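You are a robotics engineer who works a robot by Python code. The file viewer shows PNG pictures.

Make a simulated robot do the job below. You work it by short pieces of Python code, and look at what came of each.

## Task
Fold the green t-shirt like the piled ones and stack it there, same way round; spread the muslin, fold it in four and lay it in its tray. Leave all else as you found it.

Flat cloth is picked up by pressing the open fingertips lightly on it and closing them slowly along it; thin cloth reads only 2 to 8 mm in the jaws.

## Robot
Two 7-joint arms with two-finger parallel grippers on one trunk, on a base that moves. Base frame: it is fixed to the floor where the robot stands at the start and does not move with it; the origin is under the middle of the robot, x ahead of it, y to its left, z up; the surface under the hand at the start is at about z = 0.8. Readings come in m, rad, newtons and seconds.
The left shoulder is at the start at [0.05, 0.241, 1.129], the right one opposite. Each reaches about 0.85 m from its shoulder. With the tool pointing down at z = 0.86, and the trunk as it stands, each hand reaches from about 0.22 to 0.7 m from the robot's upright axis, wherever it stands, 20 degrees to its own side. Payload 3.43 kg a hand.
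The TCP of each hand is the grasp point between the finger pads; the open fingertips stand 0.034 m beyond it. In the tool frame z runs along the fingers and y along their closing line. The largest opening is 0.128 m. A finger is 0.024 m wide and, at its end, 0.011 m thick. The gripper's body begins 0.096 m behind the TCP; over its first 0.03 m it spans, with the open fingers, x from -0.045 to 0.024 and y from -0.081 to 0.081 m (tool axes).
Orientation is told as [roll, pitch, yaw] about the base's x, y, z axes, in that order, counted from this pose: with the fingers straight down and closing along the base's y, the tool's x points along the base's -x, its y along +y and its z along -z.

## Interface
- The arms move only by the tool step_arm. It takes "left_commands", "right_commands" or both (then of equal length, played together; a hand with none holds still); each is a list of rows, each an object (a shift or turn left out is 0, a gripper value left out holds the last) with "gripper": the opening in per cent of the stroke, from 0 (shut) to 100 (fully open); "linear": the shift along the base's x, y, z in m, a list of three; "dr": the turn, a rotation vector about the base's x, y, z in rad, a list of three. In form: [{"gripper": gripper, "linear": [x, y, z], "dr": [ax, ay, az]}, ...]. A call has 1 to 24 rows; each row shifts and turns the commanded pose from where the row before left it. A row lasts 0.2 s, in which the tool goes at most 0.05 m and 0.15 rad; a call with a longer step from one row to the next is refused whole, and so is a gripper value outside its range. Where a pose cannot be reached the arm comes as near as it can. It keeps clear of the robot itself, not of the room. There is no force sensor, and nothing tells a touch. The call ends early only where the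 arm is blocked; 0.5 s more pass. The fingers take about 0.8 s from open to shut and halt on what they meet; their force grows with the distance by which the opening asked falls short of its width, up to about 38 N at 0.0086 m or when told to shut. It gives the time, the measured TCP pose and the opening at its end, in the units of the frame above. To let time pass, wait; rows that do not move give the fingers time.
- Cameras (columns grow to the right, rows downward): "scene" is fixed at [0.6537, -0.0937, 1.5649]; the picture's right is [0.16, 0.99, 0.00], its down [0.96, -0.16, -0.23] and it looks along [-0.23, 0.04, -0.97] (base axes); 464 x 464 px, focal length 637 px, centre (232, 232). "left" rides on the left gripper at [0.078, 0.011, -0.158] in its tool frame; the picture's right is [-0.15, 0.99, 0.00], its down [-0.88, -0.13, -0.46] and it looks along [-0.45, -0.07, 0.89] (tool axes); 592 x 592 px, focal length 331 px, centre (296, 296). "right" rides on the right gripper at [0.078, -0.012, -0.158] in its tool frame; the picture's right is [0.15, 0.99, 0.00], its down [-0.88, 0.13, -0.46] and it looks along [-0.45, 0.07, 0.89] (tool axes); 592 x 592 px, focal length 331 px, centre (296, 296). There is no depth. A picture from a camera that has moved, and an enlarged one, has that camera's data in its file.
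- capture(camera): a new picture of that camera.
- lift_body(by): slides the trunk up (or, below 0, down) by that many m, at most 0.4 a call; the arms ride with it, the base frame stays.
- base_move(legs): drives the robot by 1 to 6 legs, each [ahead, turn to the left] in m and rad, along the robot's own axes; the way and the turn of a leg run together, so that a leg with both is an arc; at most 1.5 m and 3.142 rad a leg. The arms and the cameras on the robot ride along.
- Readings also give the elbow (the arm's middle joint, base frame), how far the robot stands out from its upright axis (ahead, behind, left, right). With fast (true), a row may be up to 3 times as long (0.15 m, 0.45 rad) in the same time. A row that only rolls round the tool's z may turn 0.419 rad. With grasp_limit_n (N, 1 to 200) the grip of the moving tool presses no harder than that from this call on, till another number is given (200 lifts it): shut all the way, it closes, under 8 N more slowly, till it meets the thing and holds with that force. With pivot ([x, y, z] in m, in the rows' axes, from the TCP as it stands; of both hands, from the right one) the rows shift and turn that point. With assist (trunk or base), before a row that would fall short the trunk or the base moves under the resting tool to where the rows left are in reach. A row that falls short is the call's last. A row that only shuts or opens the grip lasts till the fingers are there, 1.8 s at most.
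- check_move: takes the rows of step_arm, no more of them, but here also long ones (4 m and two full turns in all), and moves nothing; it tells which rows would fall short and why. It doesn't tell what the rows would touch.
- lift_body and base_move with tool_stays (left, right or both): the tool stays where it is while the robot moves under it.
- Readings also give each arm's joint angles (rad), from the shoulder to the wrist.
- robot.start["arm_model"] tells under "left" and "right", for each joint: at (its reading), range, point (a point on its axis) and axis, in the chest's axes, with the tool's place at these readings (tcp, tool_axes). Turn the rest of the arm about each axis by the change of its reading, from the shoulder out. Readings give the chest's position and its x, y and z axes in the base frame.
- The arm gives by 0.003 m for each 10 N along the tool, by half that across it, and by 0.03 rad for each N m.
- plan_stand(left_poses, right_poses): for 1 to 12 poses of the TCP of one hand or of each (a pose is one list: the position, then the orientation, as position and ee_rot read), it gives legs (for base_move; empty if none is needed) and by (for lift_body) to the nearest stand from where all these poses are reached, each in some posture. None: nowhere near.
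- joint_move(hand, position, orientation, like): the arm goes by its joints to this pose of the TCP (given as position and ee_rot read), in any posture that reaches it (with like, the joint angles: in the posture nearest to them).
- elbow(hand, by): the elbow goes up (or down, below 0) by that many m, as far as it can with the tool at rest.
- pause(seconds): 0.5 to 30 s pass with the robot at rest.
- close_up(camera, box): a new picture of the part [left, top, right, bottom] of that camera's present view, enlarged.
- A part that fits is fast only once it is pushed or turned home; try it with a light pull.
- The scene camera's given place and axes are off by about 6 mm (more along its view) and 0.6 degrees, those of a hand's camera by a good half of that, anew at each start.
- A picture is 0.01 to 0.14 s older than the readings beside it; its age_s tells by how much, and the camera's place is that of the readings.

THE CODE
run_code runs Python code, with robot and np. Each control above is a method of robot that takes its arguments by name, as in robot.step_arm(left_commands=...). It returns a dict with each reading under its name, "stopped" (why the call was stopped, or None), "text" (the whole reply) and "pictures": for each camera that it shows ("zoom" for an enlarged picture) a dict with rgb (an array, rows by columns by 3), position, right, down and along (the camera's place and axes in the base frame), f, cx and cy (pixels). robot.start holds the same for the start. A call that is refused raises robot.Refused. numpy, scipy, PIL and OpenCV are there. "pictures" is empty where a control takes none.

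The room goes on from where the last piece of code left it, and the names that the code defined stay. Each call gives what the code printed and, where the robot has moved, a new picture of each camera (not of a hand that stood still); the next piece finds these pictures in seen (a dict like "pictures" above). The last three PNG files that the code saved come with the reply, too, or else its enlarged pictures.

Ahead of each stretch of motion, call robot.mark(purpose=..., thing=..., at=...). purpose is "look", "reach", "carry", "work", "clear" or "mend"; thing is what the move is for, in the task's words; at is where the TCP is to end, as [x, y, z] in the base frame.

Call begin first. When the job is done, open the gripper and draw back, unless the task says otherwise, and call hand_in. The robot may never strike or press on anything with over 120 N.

Request:
begin()

```text
The code runs in /workdir/runs/start0.
t: 0.0
left_position: [0.4512, 0.1151, 0.9905]
left_ee_rot: [-0.001, 0.0, 0.0]
left_width: 0.1281
left_joint angles: [1.473, 0.466, -1.129, 1.696, 1.529, -1.976, 1.203]
left_elbow: [0.3383, 0.3643, 1.1098]
right_position: [0.3751, -0.229, 0.9463]
right_ee_rot: [0.001, 0.001, 0.001]
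right_width: 0.1279
right_joint angles: [1.157, 0.876, -0.887, 2.129, -1.613, 2.009, -1.988]
right_elbow: [0.2483, -0.4681, 1.056]
trunk travel left (down, up): [-0.3, 0.101]
robot x, y, heading: [0.003, -0.0007, 0.001]
stands out: [0.498, 0.28, 0.433, 0.54]
chest position: [0.0003, 0.001, 1.1283]
chest axes: [[1.0, 0.0, 0.0], [0.0, 1.0, 0.0], [0.0, 0.0, 1.0]]
at 0 s; pictures: scene, right, left
```

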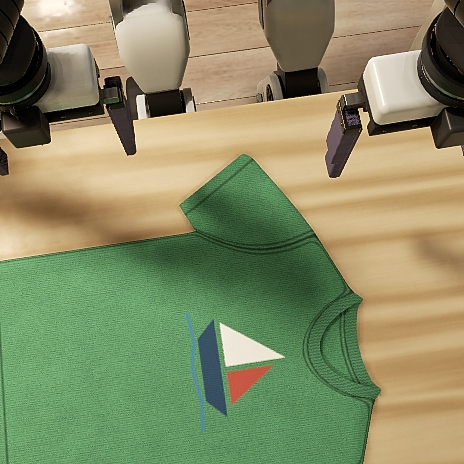

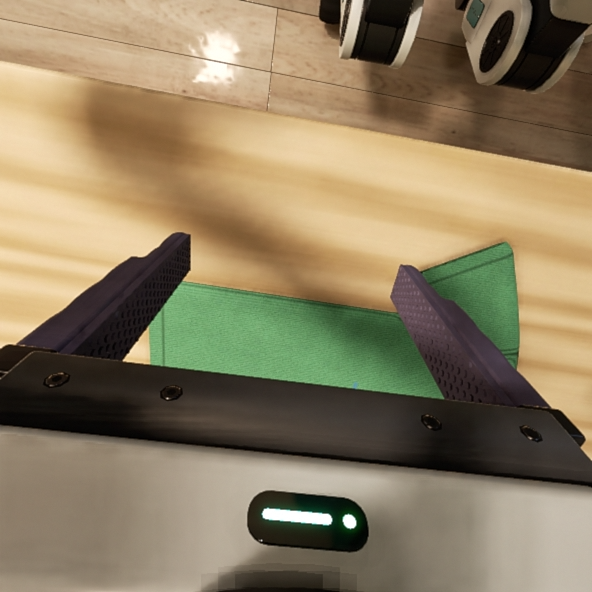

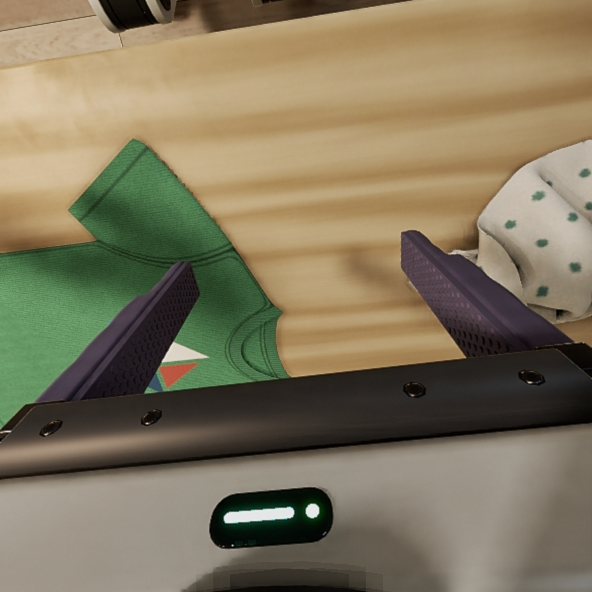

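```python
import json
s=robot.start
for k,v in s.items():
    if k=='pictures':
        for c,p in v.items():
            print(c,{a:(b if a!='rgb' else b.shape) for a,b in p.items()})
    else: print(k,v)
print([m for m in dir(robot) if not m.startswith('_')])
```

```text
stopped None
text t: 0.0
left_position: [0.4512, 0.1151, 0.9905]
left_ee_rot: [-0.001, 0.0, 0.0]
left_width: 0.1281
left_joint angles: [1.473, 0.466, -1.129, 1.696, 1.529, -1.976, 1.203]
left_elbow: [0.3383, 0.3643, 1.1098]
right_position: [0.3751, -0.229, 0.9463]
right_ee_rot: [0.001, 0.001, 0.001]
right_width: 0.1279
right_joint angles: [1.157, 0.876, -0.887, 2.129, -1.613, 2.009, -1.988]
right_elbow: [0.2483, -0.4681, 1.056]
trunk travel left (down, up): [-0.3, 0.101]
robot x, y, heading: [0.003, -0.0007, 0.001]
stands out: [0.498, 0.28, 0.433, 0.54]
chest position: [0.0003, 0.001, 1.1283]
chest axes: [[1.0, 0.0, 0.0], [0.0, 1.0, 0.0], [0.0, 0.0, 1.0]]
t 0.0
left_position [0.4512, 0.1151, 0.9905]
left_ee_rot [-0.001, 0.0, 0.0]
left_width 0.1281
left_joint angles [1.473, 0.466, -1.129, 1.696, 1.529, -1.976, 1.203]
left_elbow [0.3383, 0.3643, 1.1098]
right_position [0.3751, -0.229, 0.9463]
right_ee_rot [0.001, 0.001, 0.001]
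right_width 0.1279
right_joint angles [1.157, 0.876, -0.887, 2.129, -1.613, 2.009, -1.988]
right_elbow [0.2483, -0.4681, 1.056]
trunk travel left (down, up) [-0.3, 0.101]
robot x, y, heading [0.003, -0.0007, 0.001]
stands out [0.498, 0.28, 0.433, 0.54]
chest position [0.0003, 0.001, 1.1283]
chest axes [[1.0, 0.0, 0.0], [0.0, 1.0, 0.0], [0.0, 0.0, 1.0]]
scene {'position': array([ 0.6537, -0.0937,  1.5649]), 'right': array([0.1607, 0.987 , 0.    ]), 'down': array([ 0.9596, -0.1563, -0.2339]), 'along': array([-0.2309,  0.0376, -0.9723]), 'f': 637.4, 'cx': 232.0, 'cy': 232.0, 'age_s': 0.086, 'rgb': (464, 464, 3)}
right {'position': array([ 0.2985, -0.2417,  1.105 ]), 'right': array([-1.466e-01,  9.892e-01,  4.000e-04]), 'down': array([0.8802, 0.1303, 0.4565]), 'along': array([ 0.4514,  0.0672, -0.8898]), 'f': 331.3, 'cx': 296.0, 'cy': 296.0, 'age_s': 0.053, 'rgb': (592, 592, 3)}
left {'position': array([0.3753, 0.1258, 1.1493]), 'right': array([1.452e-01, 9.894e-01, 3.000e-04]), 'down': array([ 0.8812, -0.1294,  0.4547]), 'along': array([ 0.4499, -0.0657, -0.8907]), 'f': 331.3, 'cx': 296.0, 'cy': 296.0, 'age_s': 0.03, 'rgb': (592, 592, 3)}
arm_model {'left': {'at': [1.47306, 0.4667, -1.12923, 1.69594, 1.52926, -1.97519, 1.20218], 'range': [[-1.15192, 2.96706], [-0.40143, 2.56563], [-2.56563, 2.56563], [0.03491, 2.51327], [-2.86234, 2.86234], [-2.00713, 2.00713], [-3.00197, 3.00197]], 'point': [[0.05, 0.1767, 0.0], [0.05, 0.2411, 0.0], [0.1327, 0.283, -0.0081], [0.3345, 0.3645, -0.0193], [0.3851, 0.2891, 0.0177], [0.4528, 0.1142, 0.098], [0.4528, 0.1142, 0.043]], 'axis': [[0.0, -1.0, 0.0], [0.0975, 0.0, 0.9952], [-0.8888, -0.4499, 0.0871], [0.1032, -0.3817, -0.9185], [-0.332, 0.8573, -0.3935], [-0.9325, -0.361, 0.0001], [0.0001, 0.0, 1.0]], 'slides': [False, False, False, False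, False, False, False], 'tcp': [0.4528, 0.1142, -0.138], 'tool_axes': [[-1.0, -0.0008, 0.0001], [-0.0008, 1.0, 0.0], [-0.0001, 0.0, -1.0]]}, 'right': {'at': [1.15733, 0.87685, -0.8861, 2.12965, -1.61234, 2.00922, -1.98828], 'range': [[-1.15192, 2.96706], [-0.40143, 2.56563], [-2.56563, 2.56563], [0.03491, 2.51327], [-2.86234, 2.86234], [-2.00713, 2.00713], [-3.00197, 3.00197]], 'point': [[0.05, -0.1768, 0.0], [0.05, -0.2412, 0.0], [0.1045, -0.3126, -0.0239], [0.2476, -0.4695, -0.0729], [0.3012, -0.3979, -0.0329], [0.3761, -0.229, 0.0537], [0.3761, -0.229, -0.0013]], 'axis': [[0.0, -1.0, 0.0], [-0.4018, 0.0, -0.9157], [0.5857, -0.7687, -0.257], [-0.1339, -0.4045, 0.9047], [0.3672, 0.8277, 0.4244], [-0.9141, 0.4055, 0.0001], [-0.0001, 0.0, -1.0]], 'slides': [False, False, False, False, False, False, False], 'tcp': [0.3761, -0.229, -0.1823], 'tool_axes': [[-1.0, 0.0, 0.0001], [0.0, 1.0, 0.0], [-0.0001, 0.0, -1.0]]}}
['Refused', 'start']
at 0 s; pictures: none, as the robot has not moved
```

```python
import cv2
from PIL import Image
from scipy.spatial.transform import Rotation as Rot
def ray(p,u,v):
    return np.array(p['along'])+np.array(p['right'])*(u-p['cx'])/p['f']+np.array(p['down'])*(v-p['cy'])/p['f']
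def bp(p,u,v,z=0.8):
    d=ray(p,u,v); o=np.array(p['position']); return o+d*(z-o[2])/d[2]
def proj(p,X):
    X=np.array(X,float)-np.array(p['position'])
    zz=X@np.array(p['along'])
    return np.stack([p['cx']+p['f']*(X@np.array(p['right']))/zz,p['cy']+p['f']*(X@np.array(p['down']))/zz],-1)
def ortho(p,xr=(0.1,1.0),yr=(-0.9,0.9),z=0.8,res=0.002,grid=0.1,rgb=None):
    # top view: up = +x, left = +y
    xs=np.arange(xr[1],xr[0],-res); ys=np.arange(yr[1],yr[0],-res)
    XX,YY=np.meshgrid(xs,ys,indexing='ij')
    P=np.stack([XX,YY,np.full_like(XX,z)],-1)
    uv=proj(p,P).astype(np.float32)
    back=((P-np.array(p['position']))@np.array(p['along']))<=0
    uv[back]=-10
    im=cv2.remap(np.ascontiguousarray(p['rgb'] if rgb is None else rgb),uv[...,0],uv[...,1],cv2.INTER_LINEAR)
    if grid: im=drawgrid(im,xr,yr,res,grid)
    return im
def drawgrid(im,xr,yr,res,grid):
    im=im.copy(); ov=im.copy()
    for x in np.arange(np.ceil(xr[0]/grid)*grid,xr[1],grid):
        r=int(round((xr[1]-x)/res)); cv2.line(ov,(0,r),(im.shape[1],r),(0,255,255),1)
    for y in np.arange(np.ceil(yr[0]/grid)*grid,yr[1],grid):
        c=int(round((yr[1]-y)/res)); cv2.line(ov,(c,0),(c,im.shape[0]),(0,255,255),1)
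    im=cv2.addWeighted(ov,0.4,im,0.6,0)
    for x in np.arange(np.ceil(xr[0]/grid)*grid,xr[1],grid):
        r=int(round((xr[1]-x)/res)); cv2.putText(im,'%.2f'%x,(2,r-2),0,0.4,(255,0,0),1)
    for y in np.arange(np.ceil(yr[0]/grid)*grid,yr[1],grid):
        c=int(round((yr[1]-y)/res)); cv2.putText(im,'%.2f'%y,(c+2,12),0,0.4,(255,0,0),1)
    return im
def save(im,name): Image.fromarray(np.ascontiguousarray(im)).save(name)
P0=robot.start['pictures']
for c in P0: save(ortho(P0[c],xr=(0.1,0.9),yr=(-0.8,0.8),res=0.0016),'o_%s.png'%c)
```

```text
at 0 s; pictures: o_scene.png, o_right.png, o_left.png
```

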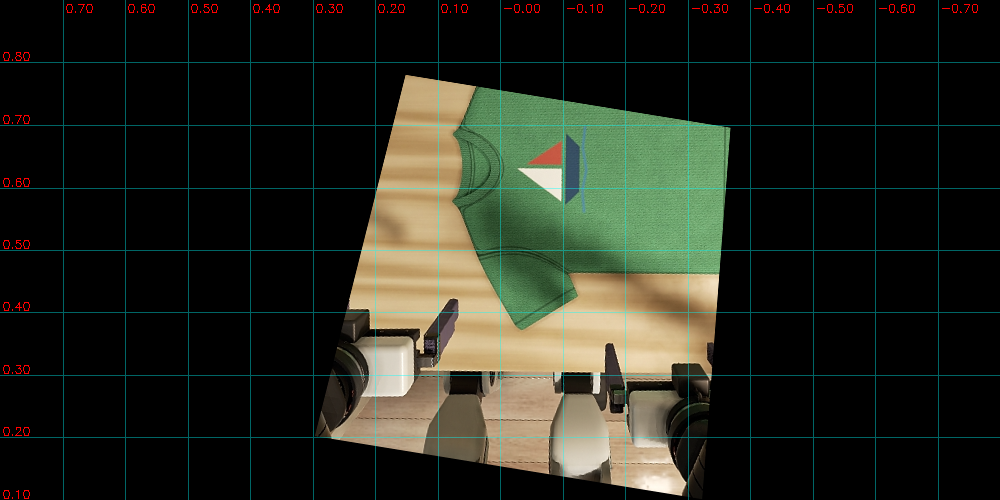

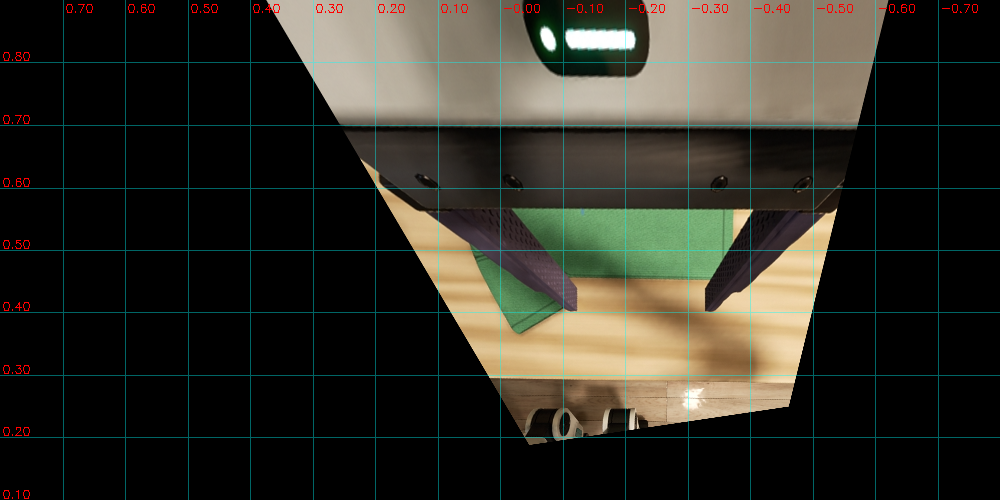

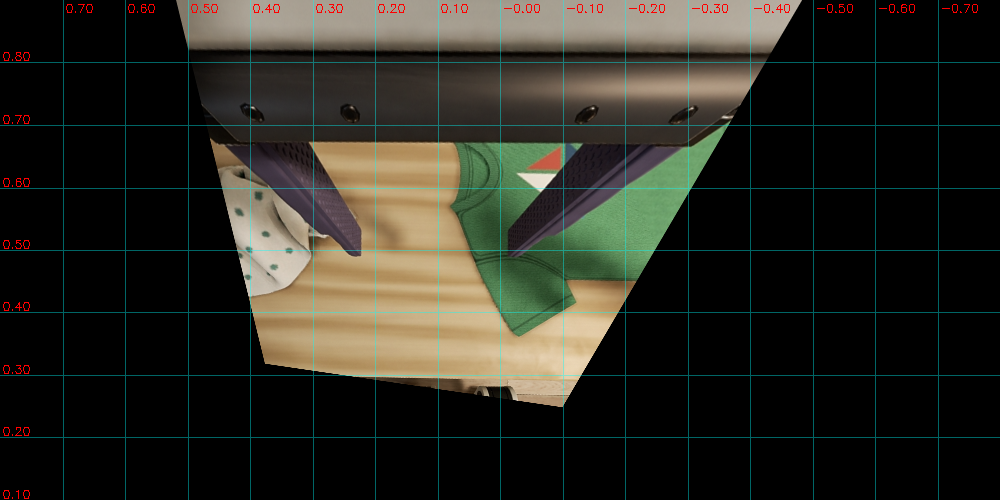

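```python
R0=np.diag([-1.,1.,-1.])
state={'r':robot.start}
def upd(r):
    if 'left_position' in r: state['r']=r
    return r
def pose(h):
    r=state['r']; return np.array(r[h+'_position'],float), Rot.from_euler('xyz',r[h+'_ee_rot'])
def E(roll=0,pitch=0,yaw=0): return Rot.from_euler('xyz',[roll,pitch,yaw],degrees=True)
def seg_n(p0,r0,p1,r1,v=0.04,w=0.13):
    return max(1,int(np.ceil(np.linalg.norm(np.array(p1)-p0)/v-1e-6)),int(np.ceil((r1*r0.inv()).magnitude()/w-1e-6)))
def interp(p0,r0,p1,r1,n):
    p1=np.array(p1,float); rv=(r1*r0.inv()).as_rotvec()
    return [(p0+(p1-p0)*i/n,Rot.from_rotvec(rv*i/n)*r0) for i in range(1,n+1)]
def torows(p0,r0,pts):
    rows=[]
    for q in pts:
        p,r=q[0],q[1]
        row={'linear':[float(a) for a in (np.array(p)-p0)],'dr':[float(a) for a in (r*r0.inv()).as_rotvec()]}
        if len(q)>2 and q[2] is not None: row['gripper']=float(q[2])
        rows.append(row); p0,r0=np.array(p,float),r
    return rows
def brief(r):
    print('t',r.get('t'),'stopped:',r.get('stopped'))
    for h in('left','right'):
        print(' ',h,r[h+'_position'],np.round(np.degrees(r[h+'_ee_rot']),1),'w',r[h+'_width'],'q',r[h+'_joint angles'],'elb',r[h+'_elbow'])
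    print('  base',r['robot x, y, heading'],'chest',r['chest position'],r['trunk travel left (down, up)'])
pl,rl=pose('left'); pr,rr=pose('right')
tl=(np.array([0.42,0.30,1.15]),E(0,-25,30)); tr=(np.array([0.42,-0.30,1.15]),E(0,-25,-30))
n=max(seg_n(pl,rl,*tl),seg_n(pr,rr,*tr))
L=torows(pl,rl,interp(pl,rl,*tl,n)); Rr=torows(pr,rr,interp(pr,rr,*tr,n))
print(n); print(robot.check_move(left_commands=L,right_commands=Rr)['text'])
```

```text
7
every row is in reach
at 0 s; pictures: scene
```

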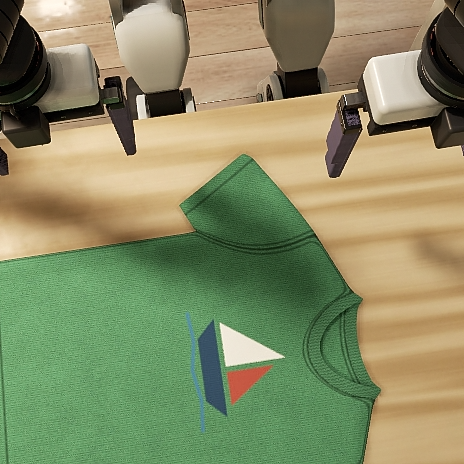

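```python
robot.mark(purpose='look',thing='the pile of t-shirts, the muslin and its tray',at=[0.42,0.30,1.15])
r=upd(robot.step_arm(left_commands=L,right_commands=Rr)); brief(r)
print(r['pictures'].keys())
```

```text
t 1.9 stopped: None
  left [0.4233, 0.2975, 1.151] [ -0.1 -24.8  30.2] w 0.1281 q [2.349, 0.976, -1.679, 1.965, 1.742, -1.866, 1.454] elb [0.186, 0.4854, 1.2589]
  right [0.4208, -0.2999, 1.1499] [  0.  -24.9 -30.3] w 0.1279 q [2.101, 0.977, -1.375, 1.972, -1.484, 2.012, -1.667] elb [0.211, -0.4862, 1.2289]
  base [0.003, -0.0007, 0.001] chest [0.0005, 0.0008, 1.1281] [-0.3, 0.101]
dict_keys([])
at 2 s; pictures: scene, right, left
```

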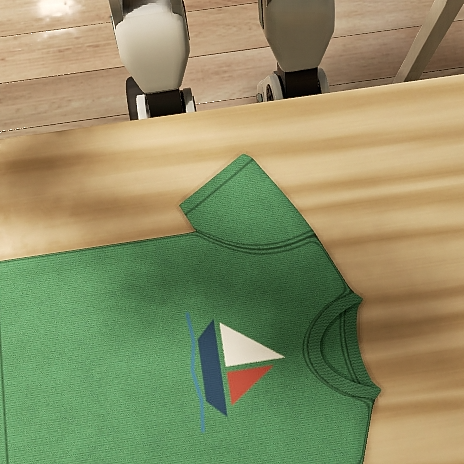

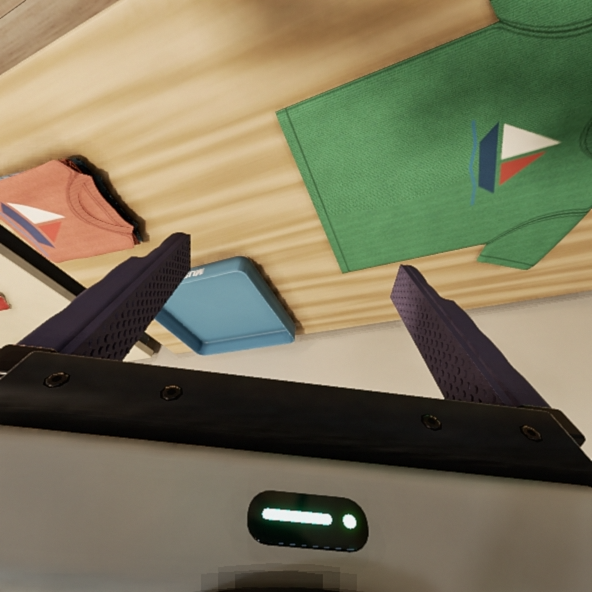

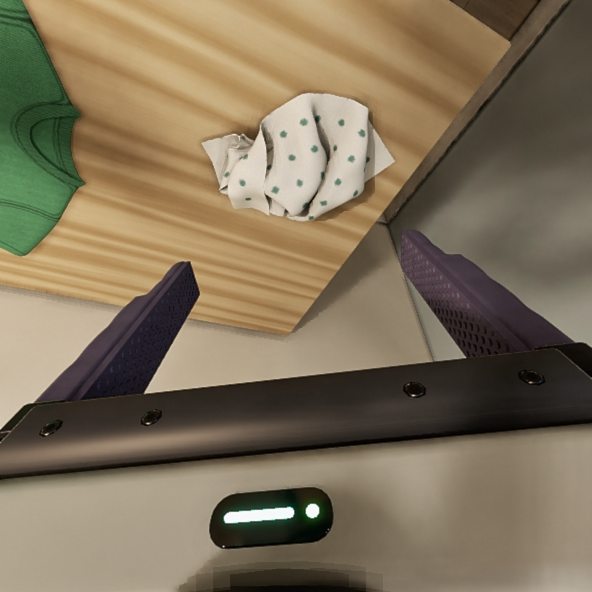

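```python
P1=dict(seen)
save(ortho(P1['right'],xr=(0.1,1.3),yr=(-1.4,0.2),res=0.0015),'o_right.png')
save(ortho(P1['left'],xr=(0.1,1.3),yr=(-0.3,1.0),res=0.0015),'o_left.png')
z=robot.close_up(camera='right',box=[0,130,180,310]); Zpile=z['pictures']['zoom']; save(Zpile['rgb'],'z.png'); print(Zpile['rgb'].shape,{k:v for k,v in Zpile.items() if k!='rgb'})
```

```text
(592, 592, 3) {'position': array([ 0.2958, -0.2424,  1.2595]), 'right': array([ 0.3848,  0.9209, -0.063 ]), 'down': array([ 0.5907, -0.1931,  0.7834]), 'along': array([ 0.7092, -0.3387, -0.6183]), 'f': 1089.6, 'cx': 973.5, 'cy': 546.0, 'age_s': 0.025}
at 2 s; pictures: o_right.png, o_left.png, z.png
```

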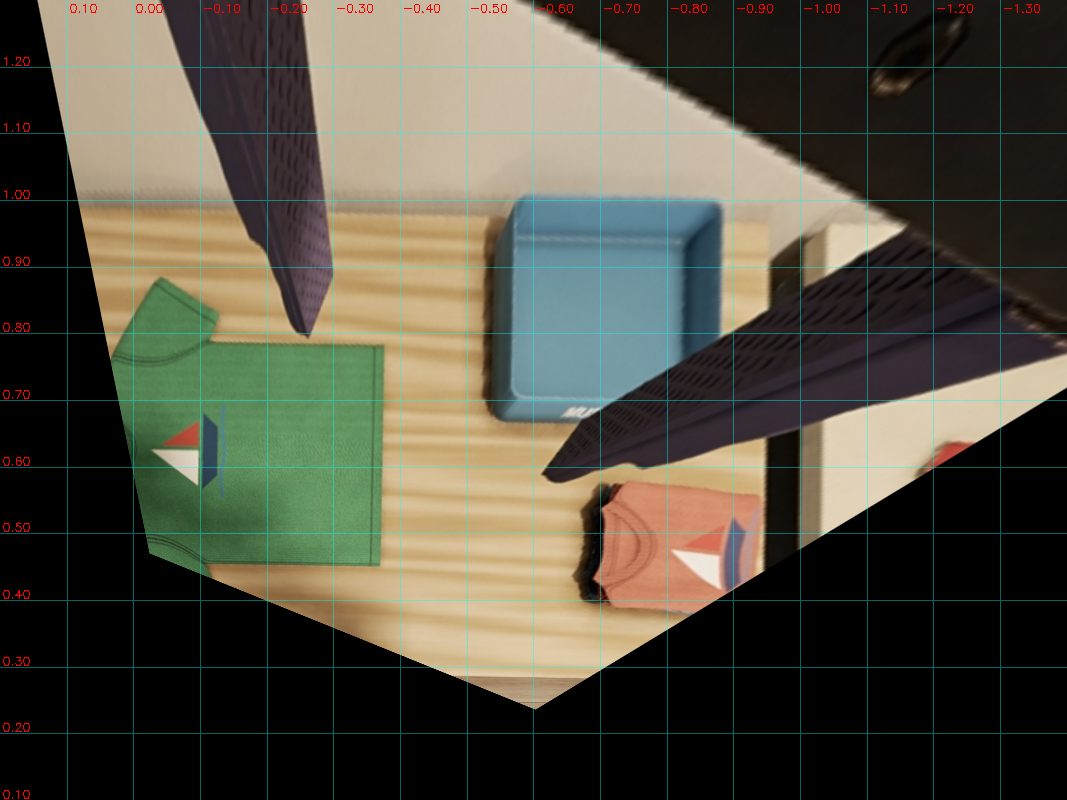

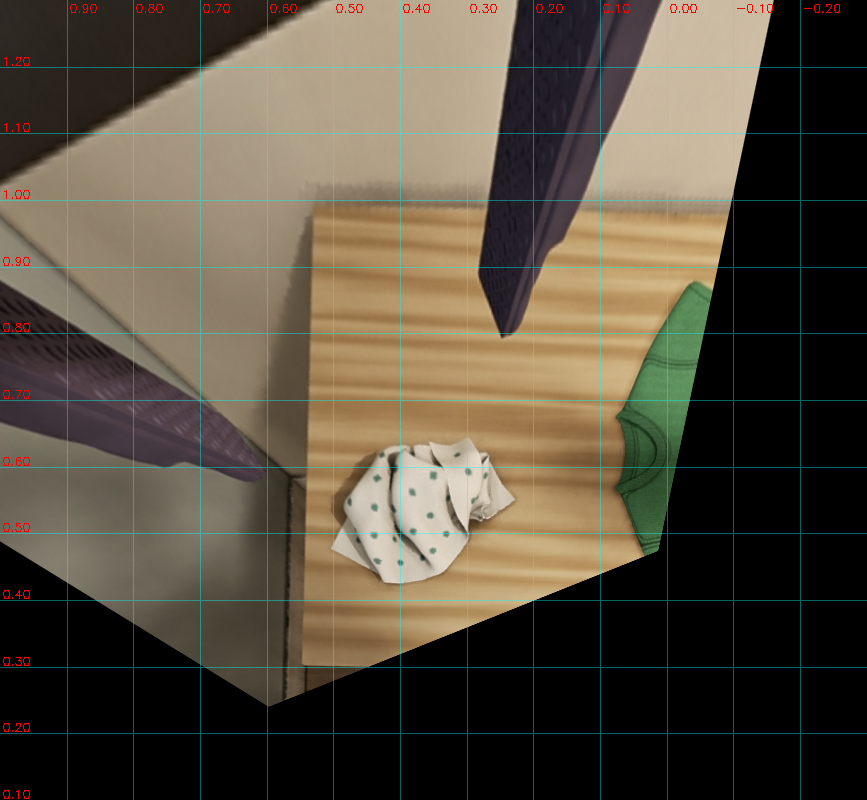

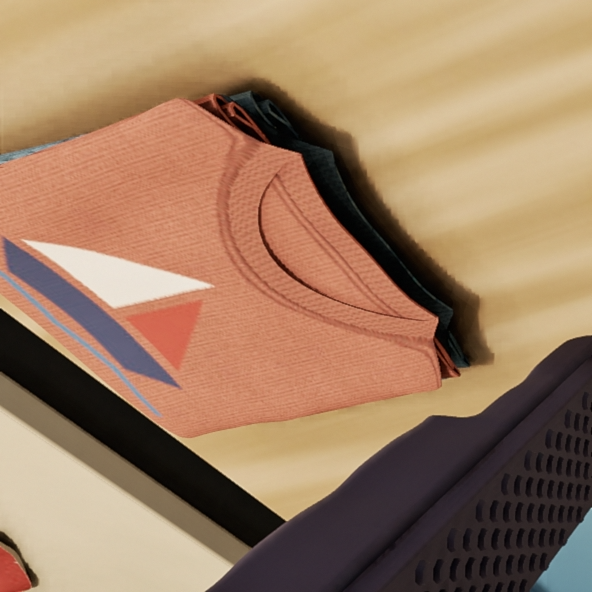

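```python
def zoom(cam,box,name=None):
    z=robot.close_up(camera=cam,box=[int(b) for b in box])['pictures']['zoom']
    if name: save(z['rgb'],name)
    return z
Za=zoom('left',[0,70,130,200],'z1.png')
Zb=zoom('right',[250,90,440,280],'z2.png')
Zm=zoom('left',[190,55,410,275],'z3.png')
```

```text
at 2 s; pictures: z1.png, z2.png, z3.png
```

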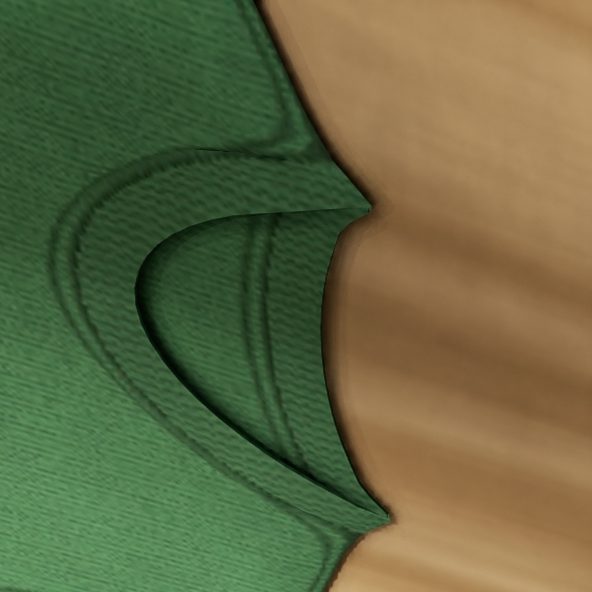

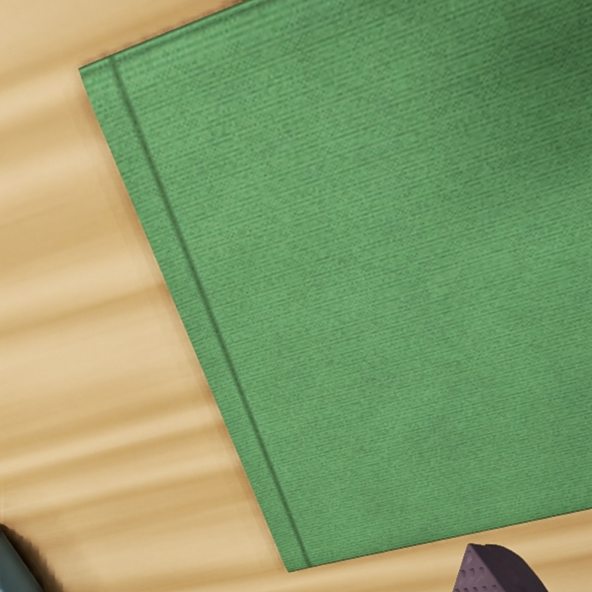

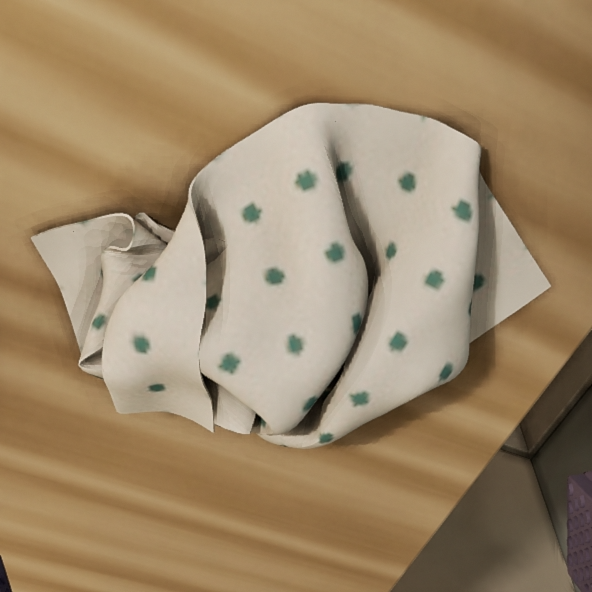

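```python
def tri(obs):
    A=np.zeros((3,3));b=np.zeros(3)
    for p,u,v in obs:
        d=ray(p,u,v); d/=np.linalg.norm(d); M=np.eye(3)-np.outer(d,d); A+=M; b+=M@np.array(p['position'])
    X=np.linalg.solve(A,b)
    return np.round(X,4),[np.round(proj(p,X)-[u,v],1).tolist() for p,u,v in obs]
def crops(items,name,half=24,sc=8):
    ims=[]
    for p,u,v in items:
        im=cv2.copyMakeBorder(np.ascontiguousarray(p['rgb']),half+2,half+2,half+2,half+2,0)
        u0,v0=int(round(u)),int(round(v))
        c=im[v0+2:v0+2+2*half,u0+2:u0+2+2*half]
        c=cv2.resize(c,None,fx=sc,fy=sc,interpolation=cv2.INTER_CUBIC)
        cv2.drawMarker(c,(int((u-u0+half)*sc),int((v-v0+half)*sc)),(255,0,255),0,14,1); ims.append(c)
    while len(ims)%4: ims.append(np.zeros_like(ims[0]))
    save(np.vstack([np.hstack(ims[i:i+4]) for i in range(0,len(ims),4)]),name)
sail=[(P0['scene'],286,357.5),(P0['left'],210,356.5),(P1['right'],561,143)]
slv=[(P0['scene'],247,153.5),(P0['left'],136,138),(P0['right'],510,241)]
col=[(P0['scene'],362,299),(P0['left'],282.5,312),(P1['left'],81.5,116)]
col2=[(P0['scene'],381,391),(P1['left'],85.5,184)]
for o in (sail,slv,col,col2): print(tri(o)); 
print(tri(sail[1:]),tri(slv[1:]),tri(col[1:]))
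crops(sail+slv+col+col2,'c.png',half=16)
```

```text
(array([ 0.6302, -0.0251,  0.7947]), [[-0.1, -1.8], [1.5, 1.9], [-1.9, -0.2]])
(array([ 0.3665, -0.0266,  0.7966]), [[0.7, -4.6], [2.6, 4.5], [-3.9, 0.2]])
(array([0.5771, 0.0784, 0.7897]), [[-0.9, -0.7], [-0.7, 0.4], [1.7, 1.1]])
(array([0.6867, 0.0764, 0.7903]), [[-2.1, -1.1], [1.5, 1.5]])
(array([ 0.6264, -0.025 ,  0.7985]), [[0.1, 1.4], [-0.1, -1.4]]) (array([ 0.3637, -0.026 ,  0.801 ]), [[0.2, 1.3], [0.7, -1.1]]) (array([0.5689, 0.081 , 0.803 ]), [[-0.0, -0.2], [0.0, 0.3]])
at 2 s; pictures: c.png
```

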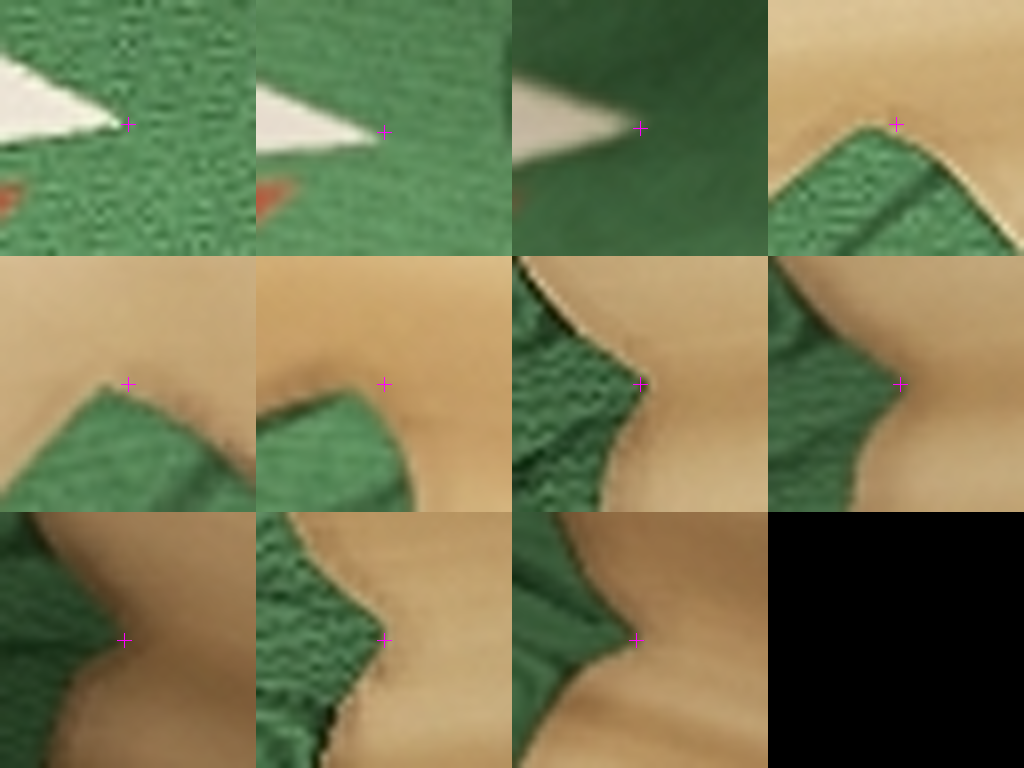

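```python
Za=zoom('scene',[330,0,464,134],'z1.png')
Zt=zoom('right',[140,225,310,395],'z2.png')
Zc=zoom('left',[400,0,592,192],'z3.png')
```

```text
at 2 s; pictures: z1.png, z2.png, z3.png
```

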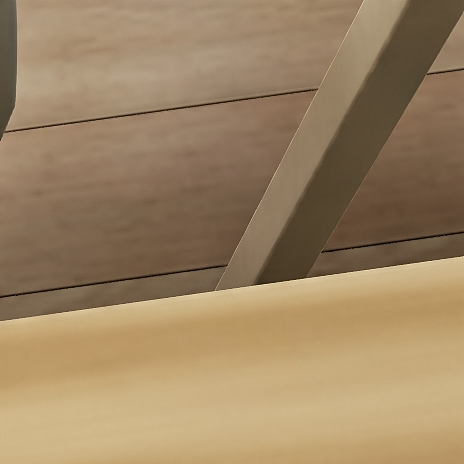

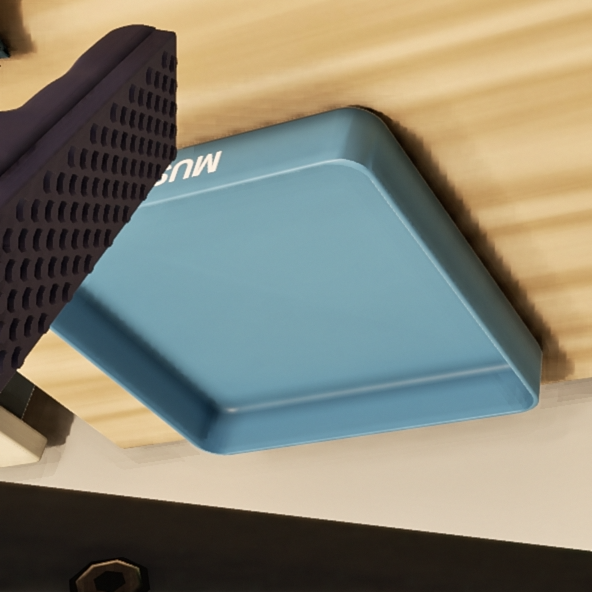

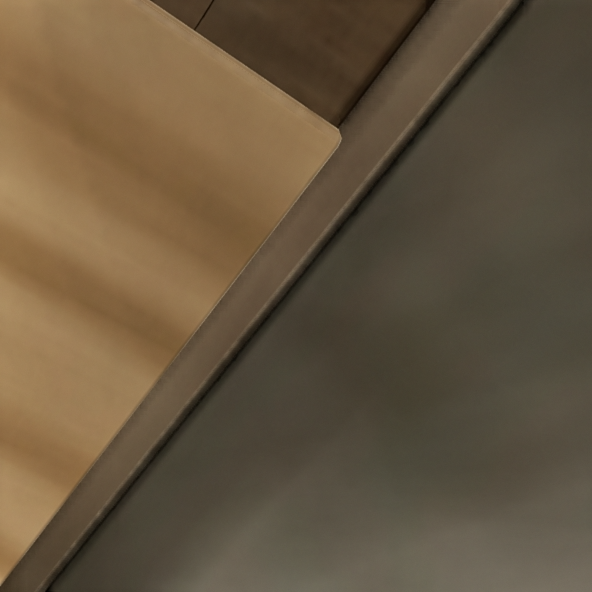

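```python
AM=robot.start['arm_model']
def rodr(a,t):
    K=np.array([[0,-a[2],a[1]],[a[2],0,-a[0]],[-a[1],a[0],0]]); return np.eye(3)+np.sin(t)*K+(1-np.cos(t))*K@K
MM={h:dict(at=np.array(AM[h]['at']),pt=np.array(AM[h]['point']),ax=np.array(AM[h]['axis'])/np.linalg.norm(AM[h]['axis'],axis=1)[:,None],rg=np.array(AM[h]['range']),tcp=np.array(AM[h]['tcp']),Rt=np.array(AM[h]['tool_axes']).T) for h in('left','right')}
def fk(h,q):
    m=MM[h]; R=np.eye(3); t=np.zeros(3); pts=[];axs=[]
    for i in range(7):
        pts.append(R@m['pt'][i]+t); axs.append(R@m['ax'][i])
        Ri=rodr(m['ax'][i],q[i]-m['at'][i]); t=t+R@(m['pt'][i]-Ri@m['pt'][i]); R=R@Ri
    return R@m['tcp']+t,R@m['Rt'],np.array(pts),np.array(axs)
def ik(h,p,rot,q0,base=(0,0,0),cz=1.128,it=80):
    Rb=Rot.from_euler('z',base[2]).as_matrix()
    pc=Rb.T@(np.array(p)-[base[0],base[1],cz]); Rc=Rb.T@rot.as_matrix()@R0
    q=np.array(q0,float); rg=MM[h]['rg']
    for k in range(it):
        t,R,pts,axs=fk(h,q)
        e=np.r_[pc-t,0.25*Rot.from_matrix(Rc@R.T).as_rotvec()]
        if np.linalg.norm(e)<2e-4: break
        J=np.vstack([np.cross(axs,t-pts).T,0.25*axs.T])
        free=np.ones(7,bool)
        for _ in range(3):
            Jf=J*free; dq=Jf.T@np.linalg.solve(Jf@Jf.T+4e-4*np.eye(6),e)
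            hit=((q>=rg[:,1]-1e-6)&(dq>0))|((q<=rg[:,0]+1e-6)&(dq<0))
            if not hit.any(): break
            free&=~hit
        q=np.clip(q+dq*min(1,0.3/max(1e-9,abs(dq).max())),rg[:,0],rg[:,1])
    W=(Rb@pts.T).T+[base[0],base[1],cz]
    return q,np.linalg.norm(e),W
r=state['r']
for h in('left','right'):
    t,R,pts,_=fk(h,r[h+'_joint angles']); print(t+r['chest position'],r[h+'_position'],np.linalg.norm(pts[5]-pts[1]),np.linalg.norm(pts[3]-pts[1]),np.linalg.norm(pts[5]-pts[3]))
ZT=0.80
pr_=P1['right']
for n,(u,v) in dict(hemN=(277,112.5),hemF=(343,274),slvF_lo=(478,262),slvF_up=(528,269),armpitF=(483,245),armpitN=(499,24)).items(): print(n,np.round(bp(pr_,u,v,0.803),3))
for n,(u,v) in dict(slvN_up=(134,138),slvN_lo=(68,210),armpitN=(98,240),shN=(237,249),colN=(283,312)).items(): print(n,np.round(bp(P0['left'],u,v,0.803),3))
for n,(u,v) in dict(slvF_up=(22,257),shF=(70,205),colF=(86,184),colN=(81.5,116),shN=(45,42)).items(): print(n,np.round(bp(P1['left'],u,v,0.803),3))
for zz in (0.82,0.83,0.84):
    print(zz,{n:np.round(bp(Zpile,u,v,zz)[:2],3).tolist() for n,(u,v) in dict(shN=(180,98),colN=(302,153),colF=(438,318),shF=(441,386),foldF=(187,437),sail=(216,287)).items()})
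print('tray',[np.round(bp(Zt,u,v,0.80),3) for u,v in[(358,104),(542,355)]],[np.round(bp(Zt,u,v,0.835),3) for u,v in[(355,160),(538,408),(215,456)]])
```

```text
[0.42299871 0.29828541 1.15039574] [0.4233, 0.2975, 1.151] 0.3718226827507343 0.3107090010660678 0.3006733922332086
[ 0.42127845 -0.29880799  1.14972712] [0.4208, -0.2999, 1.1499] 0.3701615513982899 0.3106146694795024 0.30063279508139096
hemN [ 0.453 -0.366  0.803]
hemF [ 0.783 -0.374  0.803]
slvF_lo [ 0.831 -0.126  0.803]
slvF_up [ 0.881 -0.04   0.803]
armpitF [ 0.788 -0.118  0.803]
armpitN [ 0.457 -0.108  0.803]
slvN_up [ 0.362 -0.027  0.803]
slvN_lo [ 0.417 -0.119  0.803]
armpitN [ 0.452 -0.101  0.803]
shN [0.484 0.045 0.803]
colN [0.569 0.082 0.803]
slvF_up [ 0.877 -0.036  0.803]
shF [0.724 0.054 0.803]
colF [0.674 0.08  0.803]
colN [0.569 0.081 0.803]
shN [0.497 0.051 0.803]
0.82 {'shN': [0.387, -0.699], 'colN': [0.428, -0.669], 'colF': [0.528, -0.682], 'shF': [0.568, -0.718], 'foldF': [0.547, -0.907], 'sail': [0.47, -0.781]}
0.83 {'shN': [0.385, -0.689], 'colN': [0.425, -0.659], 'colF': [0.522, -0.672], 'shF': [0.561, -0.707], 'foldF': [0.541, -0.891], 'sail': [0.466, -0.769]}
0.84 {'shN': [0.383, -0.679], 'colN': [0.422, -0.65], 'colF': [0.517, -0.662], 'shF': [0.555, -0.696], 'foldF': [0.536, -0.876], 'sail': [0.462, -0.757]}
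tray [array([ 0.67 , -0.544,  0.8  ]), array([ 0.94 , -0.544,  0.8  ])] [array([ 0.679, -0.544,  0.835]), array([ 0.955, -0.551,  0.835]), array([ 0.95 , -0.831,  0.835])]
at 2 s; pictures: none, as the robot has not moved
```

```python
qL0=np.array(state['r']['left_joint angles']); qR0=np.array(state['r']['right_joint angles'])
def tipTCP(tip,rot,back=0.034):
    d=rot.apply([0,0,-1.]); return np.array(tip)-d*back
for base in [(0.12,0,-0.26),(0.10,-0.2,0),(0.13,-0.22,0),(0.13,-0.22,-0.12),(0.10,-0.22,-0.12),(0.15,-0.22,-0.1)]:
    out=[]
    for h,tip,yaw,q0 in(('left',(0.855,-0.05,0.805),-30,qL0),('right',(0.775,-0.345,0.805),0,qR0)):
        for cz in(1.128,1.05):
            for pit in range(0,60,5):
                rot=E(0,-pit,yaw); q,e,W=ik(h,tipTCP(tip,rot),rot,q0,base,cz)
                if e<1e-3 and q[3]>0.35: break
            out.append((h,cz,pit))
    print(base,out)
print(robot.plan_stand(left_poses=[list(tipTCP((0.855,-0.05,0.805),E(0,-25,-30)))+[0,-0.436,-0.524]],right_poses=[list(tipTCP((0.775,-0.345,0.805),E(0,-15,0)))+[0,-0.26,0]])['text'])
```

```text
(0.12, 0, -0.26) [('left', 1.128, 20), ('left', 1.05, 20), ('right', 1.128, 20), ('right', 1.05, 20)]
(0.1, -0.2, 0) [('left', 1.128, 30), ('left', 1.05, 25), ('right', 1.128, 10), ('right', 1.05, 10)]
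(0.13, -0.22, 0) [('left', 1.128, 20), ('left', 1.05, 20), ('right', 1.128, 5), ('right', 1.05, 0)]
(0.13, -0.22, -0.12) [('left', 1.128, 15), ('left', 1.05, 10), ('right', 1.128, 10), ('right', 1.05, 10)]
(0.1, -0.22, -0.12) [('left', 1.128, 20), ('left', 1.05, 20), ('right', 1.128, 15), ('right', 1.05, 15)]
(0.15, -0.22, -0.1) [('left', 1.128, 10), ('left', 1.05, 10), ('right', 1.128, 5), ('right', 1.05, 5)]
legs: [[0.0, -0.785], [0.2121, 0.0], [0.0, 0.785]]
by: 0.0
at 2 s; pictures: scene
```

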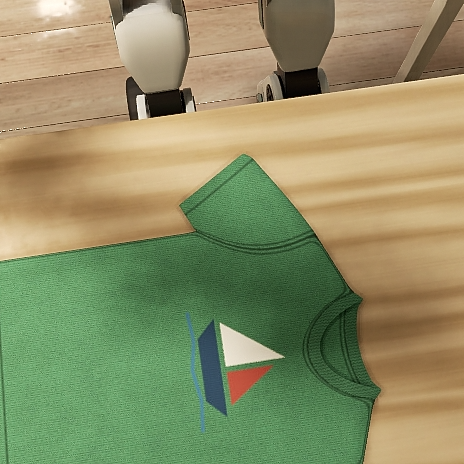

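```python
robot.mark(purpose='reach',thing='the green t-shirt',at=[0.84,-0.04,0.84])
r=upd(robot.base_move(legs=[[0,-0.6]])); brief(r); print(r['stands out'])
```

```text
t 4.0 stopped: None
  left [0.5184, 0.0097, 1.1504] [  0.1 -24.8  -3.9] w 0.1281 q [2.346, 0.976, -1.677, 1.965, 1.738, -1.868, 1.452] elb [0.427, 0.2999, 1.2581]
  right [0.1818, -0.4839, 1.1493] [  0.1 -24.9 -64.1] w 0.1279 q [2.098, 0.977, -1.372, 1.972, -1.485, 2.011, -1.669] elb [-0.0988, -0.5251, 1.2269]
  base [-0.0007, 0.0015, -0.596] chest [0.0006, 0.0013, 1.1282] [-0.3, 0.101]
[0.482, 0.28, 0.551, 0.552]
at 4 s; pictures: scene, right, left
```

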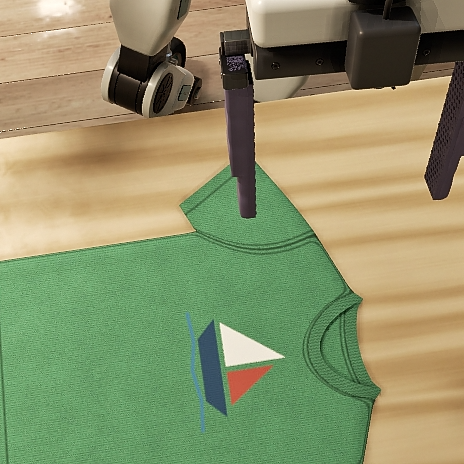

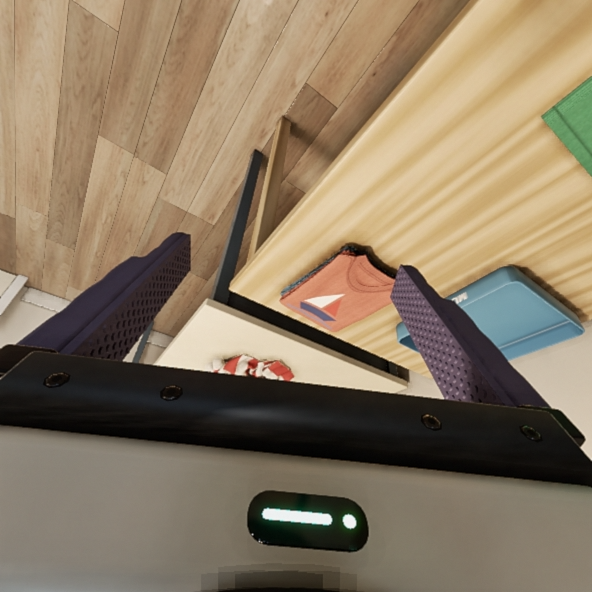

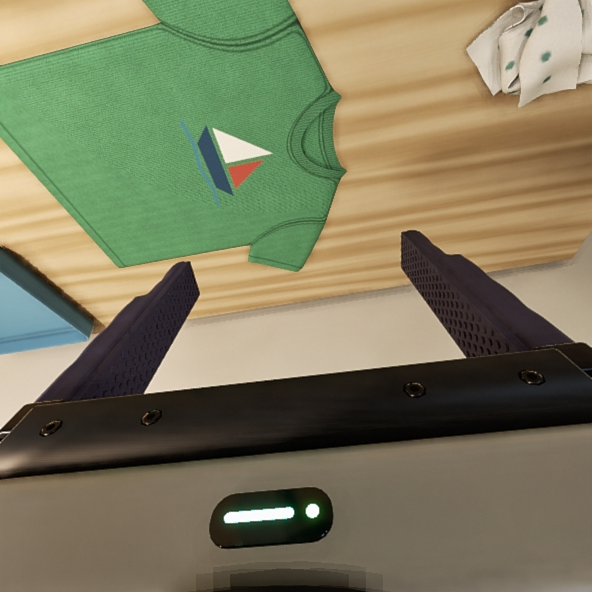

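```python
P2=dict(seen)
Zpile2=zoom('right',[268,222,408,362],'z1.png')
Zm2=zoom('left',[452,0,592,140],'z2.png')
save(ortho(Zpile2,xr=(0.28,0.68),yr=(-1.0,-0.6),res=0.0006,z=0.82,grid=0.05),'z3.png')
```

```text
at 4 s; pictures: z1.png, z2.png, z3.png
```

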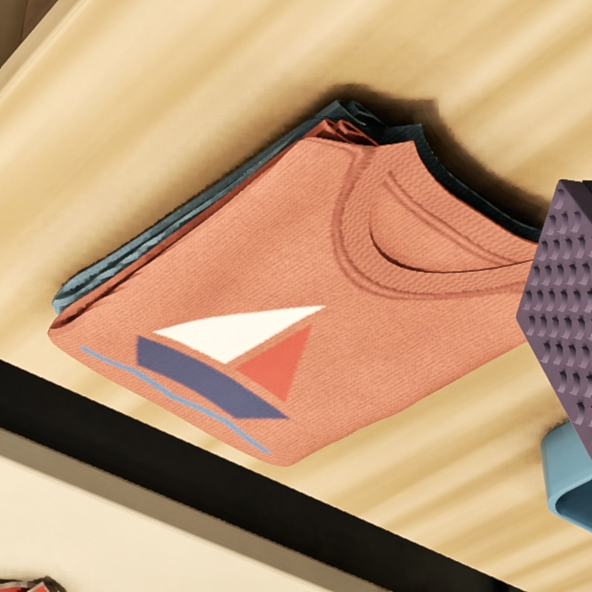

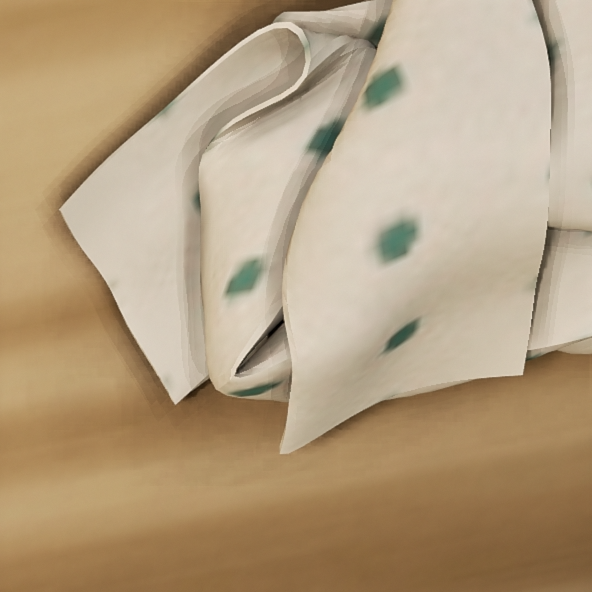

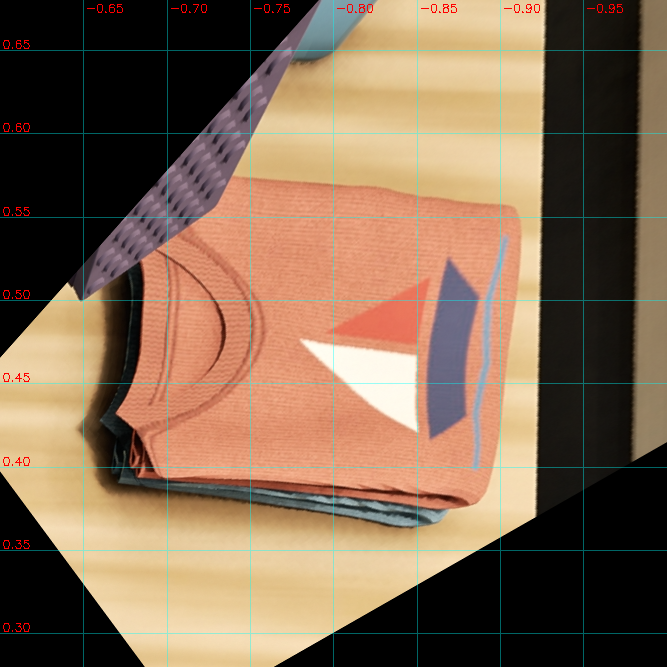

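```python
print('sail',tri([(Zpile,216,287),(Zpile2,327,306)]))
print('colN',tri([(Zpile,302,153),(Zpile2,413,140)]))
print('hull',tri([(Zpile,181,388),(Zpile2,290,419)]))
print('shN',tri([(Zpile,180,98),(Zpile2,303,138)]))
print('foldF',tri([(Zpile,187,437),(Zpile2,286,466)]))
print('green sail',tri([(P0['left'],210,357),(P1['right'],561,143),(P2['left'],273,153)]))
print('green hemF',tri([(P1['right'],343,274),(P2['left'],119,268)]))
print('green hemN',tri([(P1['right'],277,112.5),(P2['right'],541,117)]))
print('green slvF',tri([(P1['right'],528,269),(P2['left'],298,272),(P1['left'],22,257)]))
r=upd(robot.base_move(legs=[[0,-0.52]])); brief(r); print(r['stands out'])
```

```text
sail (array([ 0.4645, -0.7645,  0.8348]), [[-0.8, 1.3], [0.1, -1.7]])
colN (array([ 0.4262, -0.6629,  0.8274]), [[-0.9, 1.7], [0.2, -2.1]])
hull (array([ 0.5073, -0.8452,  0.8391]), [[-1.2, 1.9], [0.2, -2.3]])
shN (array([ 0.3846, -0.6855,  0.834 ]), [[-0.6, 0.9], [0.1, -1.2]])
foldF (array([ 0.5411, -0.8903,  0.8326]), [[-1.4, 2.2], [0.2, -2.8]])
green sail (array([ 0.6272, -0.0242,  0.7981]), [[1.0, 1.1], [0.4, -1.3], [-1.1, 0.1]])
green hemF (array([ 0.784 , -0.3739,  0.8005]), [[-0.0, -0.5], [-0.0, 0.5]])
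green hemN (array([ 0.4539, -0.3676,  0.8001]), [[-0.3, 0.5], [0.2, -0.5]])
green slvF (array([ 0.8852, -0.0383,  0.7995]), [[0.2, 0.0], [-0.7, -1.0], [0.4, 1.3]])
t 5.9 stopped: None
  left [0.4601, -0.2375, 1.1512] [  0.  -24.9 -32.4] w 0.1281 q [2.346, 0.977, -1.676, 1.965, 1.738, -1.869, 1.452] elb [0.5158, 0.0603, 1.2617]
  right [-0.0706, -0.5123, 1.1498] [  0.  -24.9 -92.6] w 0.1279 q [2.096, 0.977, -1.372, 1.97, -1.487, 2.011, -1.669] elb [-0.3338, -0.4128, 1.2283]
  base [-0.002, 0.0043, -1.086] chest [0.0005, 0.0011, 1.1282] [-0.3, 0.101]
[0.481, 0.28, 0.551, 0.552]
at 6 s; pictures: scene, right, left
```

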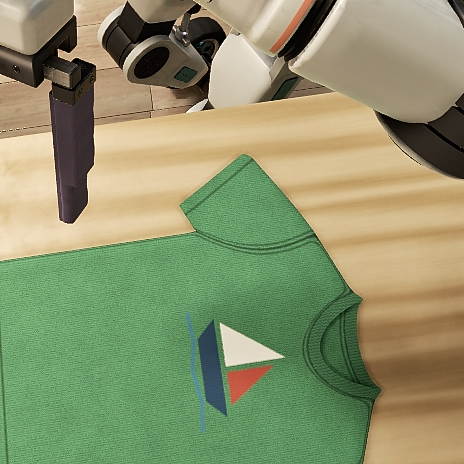

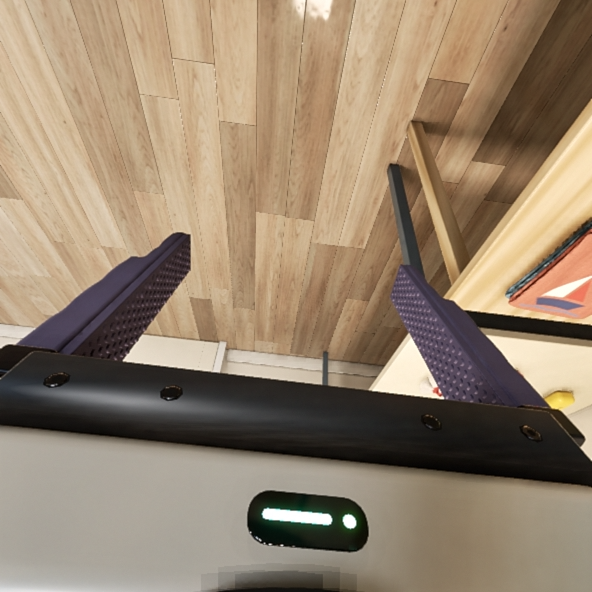

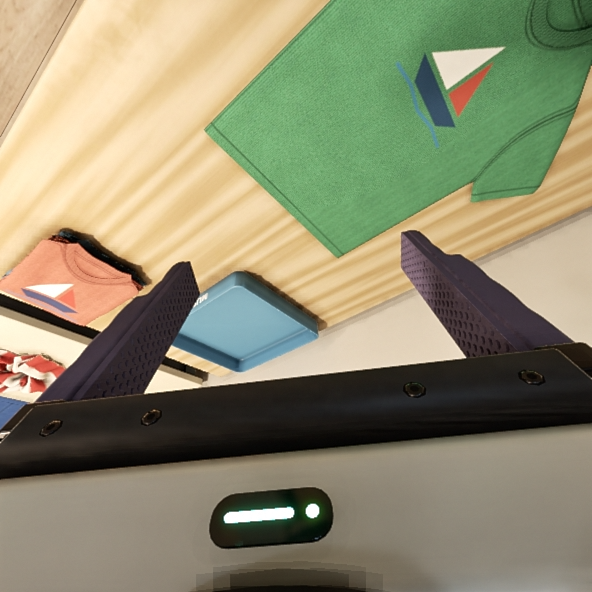

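```python
P3=dict(seen)
r=upd(robot.base_move(legs=[[0.15,-0.45],[0.10,1.42]])); brief(r); print(r['stands out'])
```

```text
t 11.3 stopped: None
  left [0.5431, 0.0588, 1.1506] [  0.  -24.9  25.7] w 0.1281 q [2.344, 0.977, -1.674, 1.965, 1.738, -1.869, 1.454] elb [0.3234, 0.2637, 1.2614]
  right [0.4975, -0.5371, 1.1491] [ -0.1 -24.9 -34.4] w 0.1279 q [2.094, 0.977, -1.37, 1.972, -1.489, 2.011, -1.669] elb [0.2738, -0.7077, 1.2253]
  base [0.099, -0.2092, -0.077] chest [0.0991, -0.207, 1.1293] [-0.3, 0.101]
[0.482, 0.28, 0.55, 0.553]
at 11 s; pictures: scene, right, left
```

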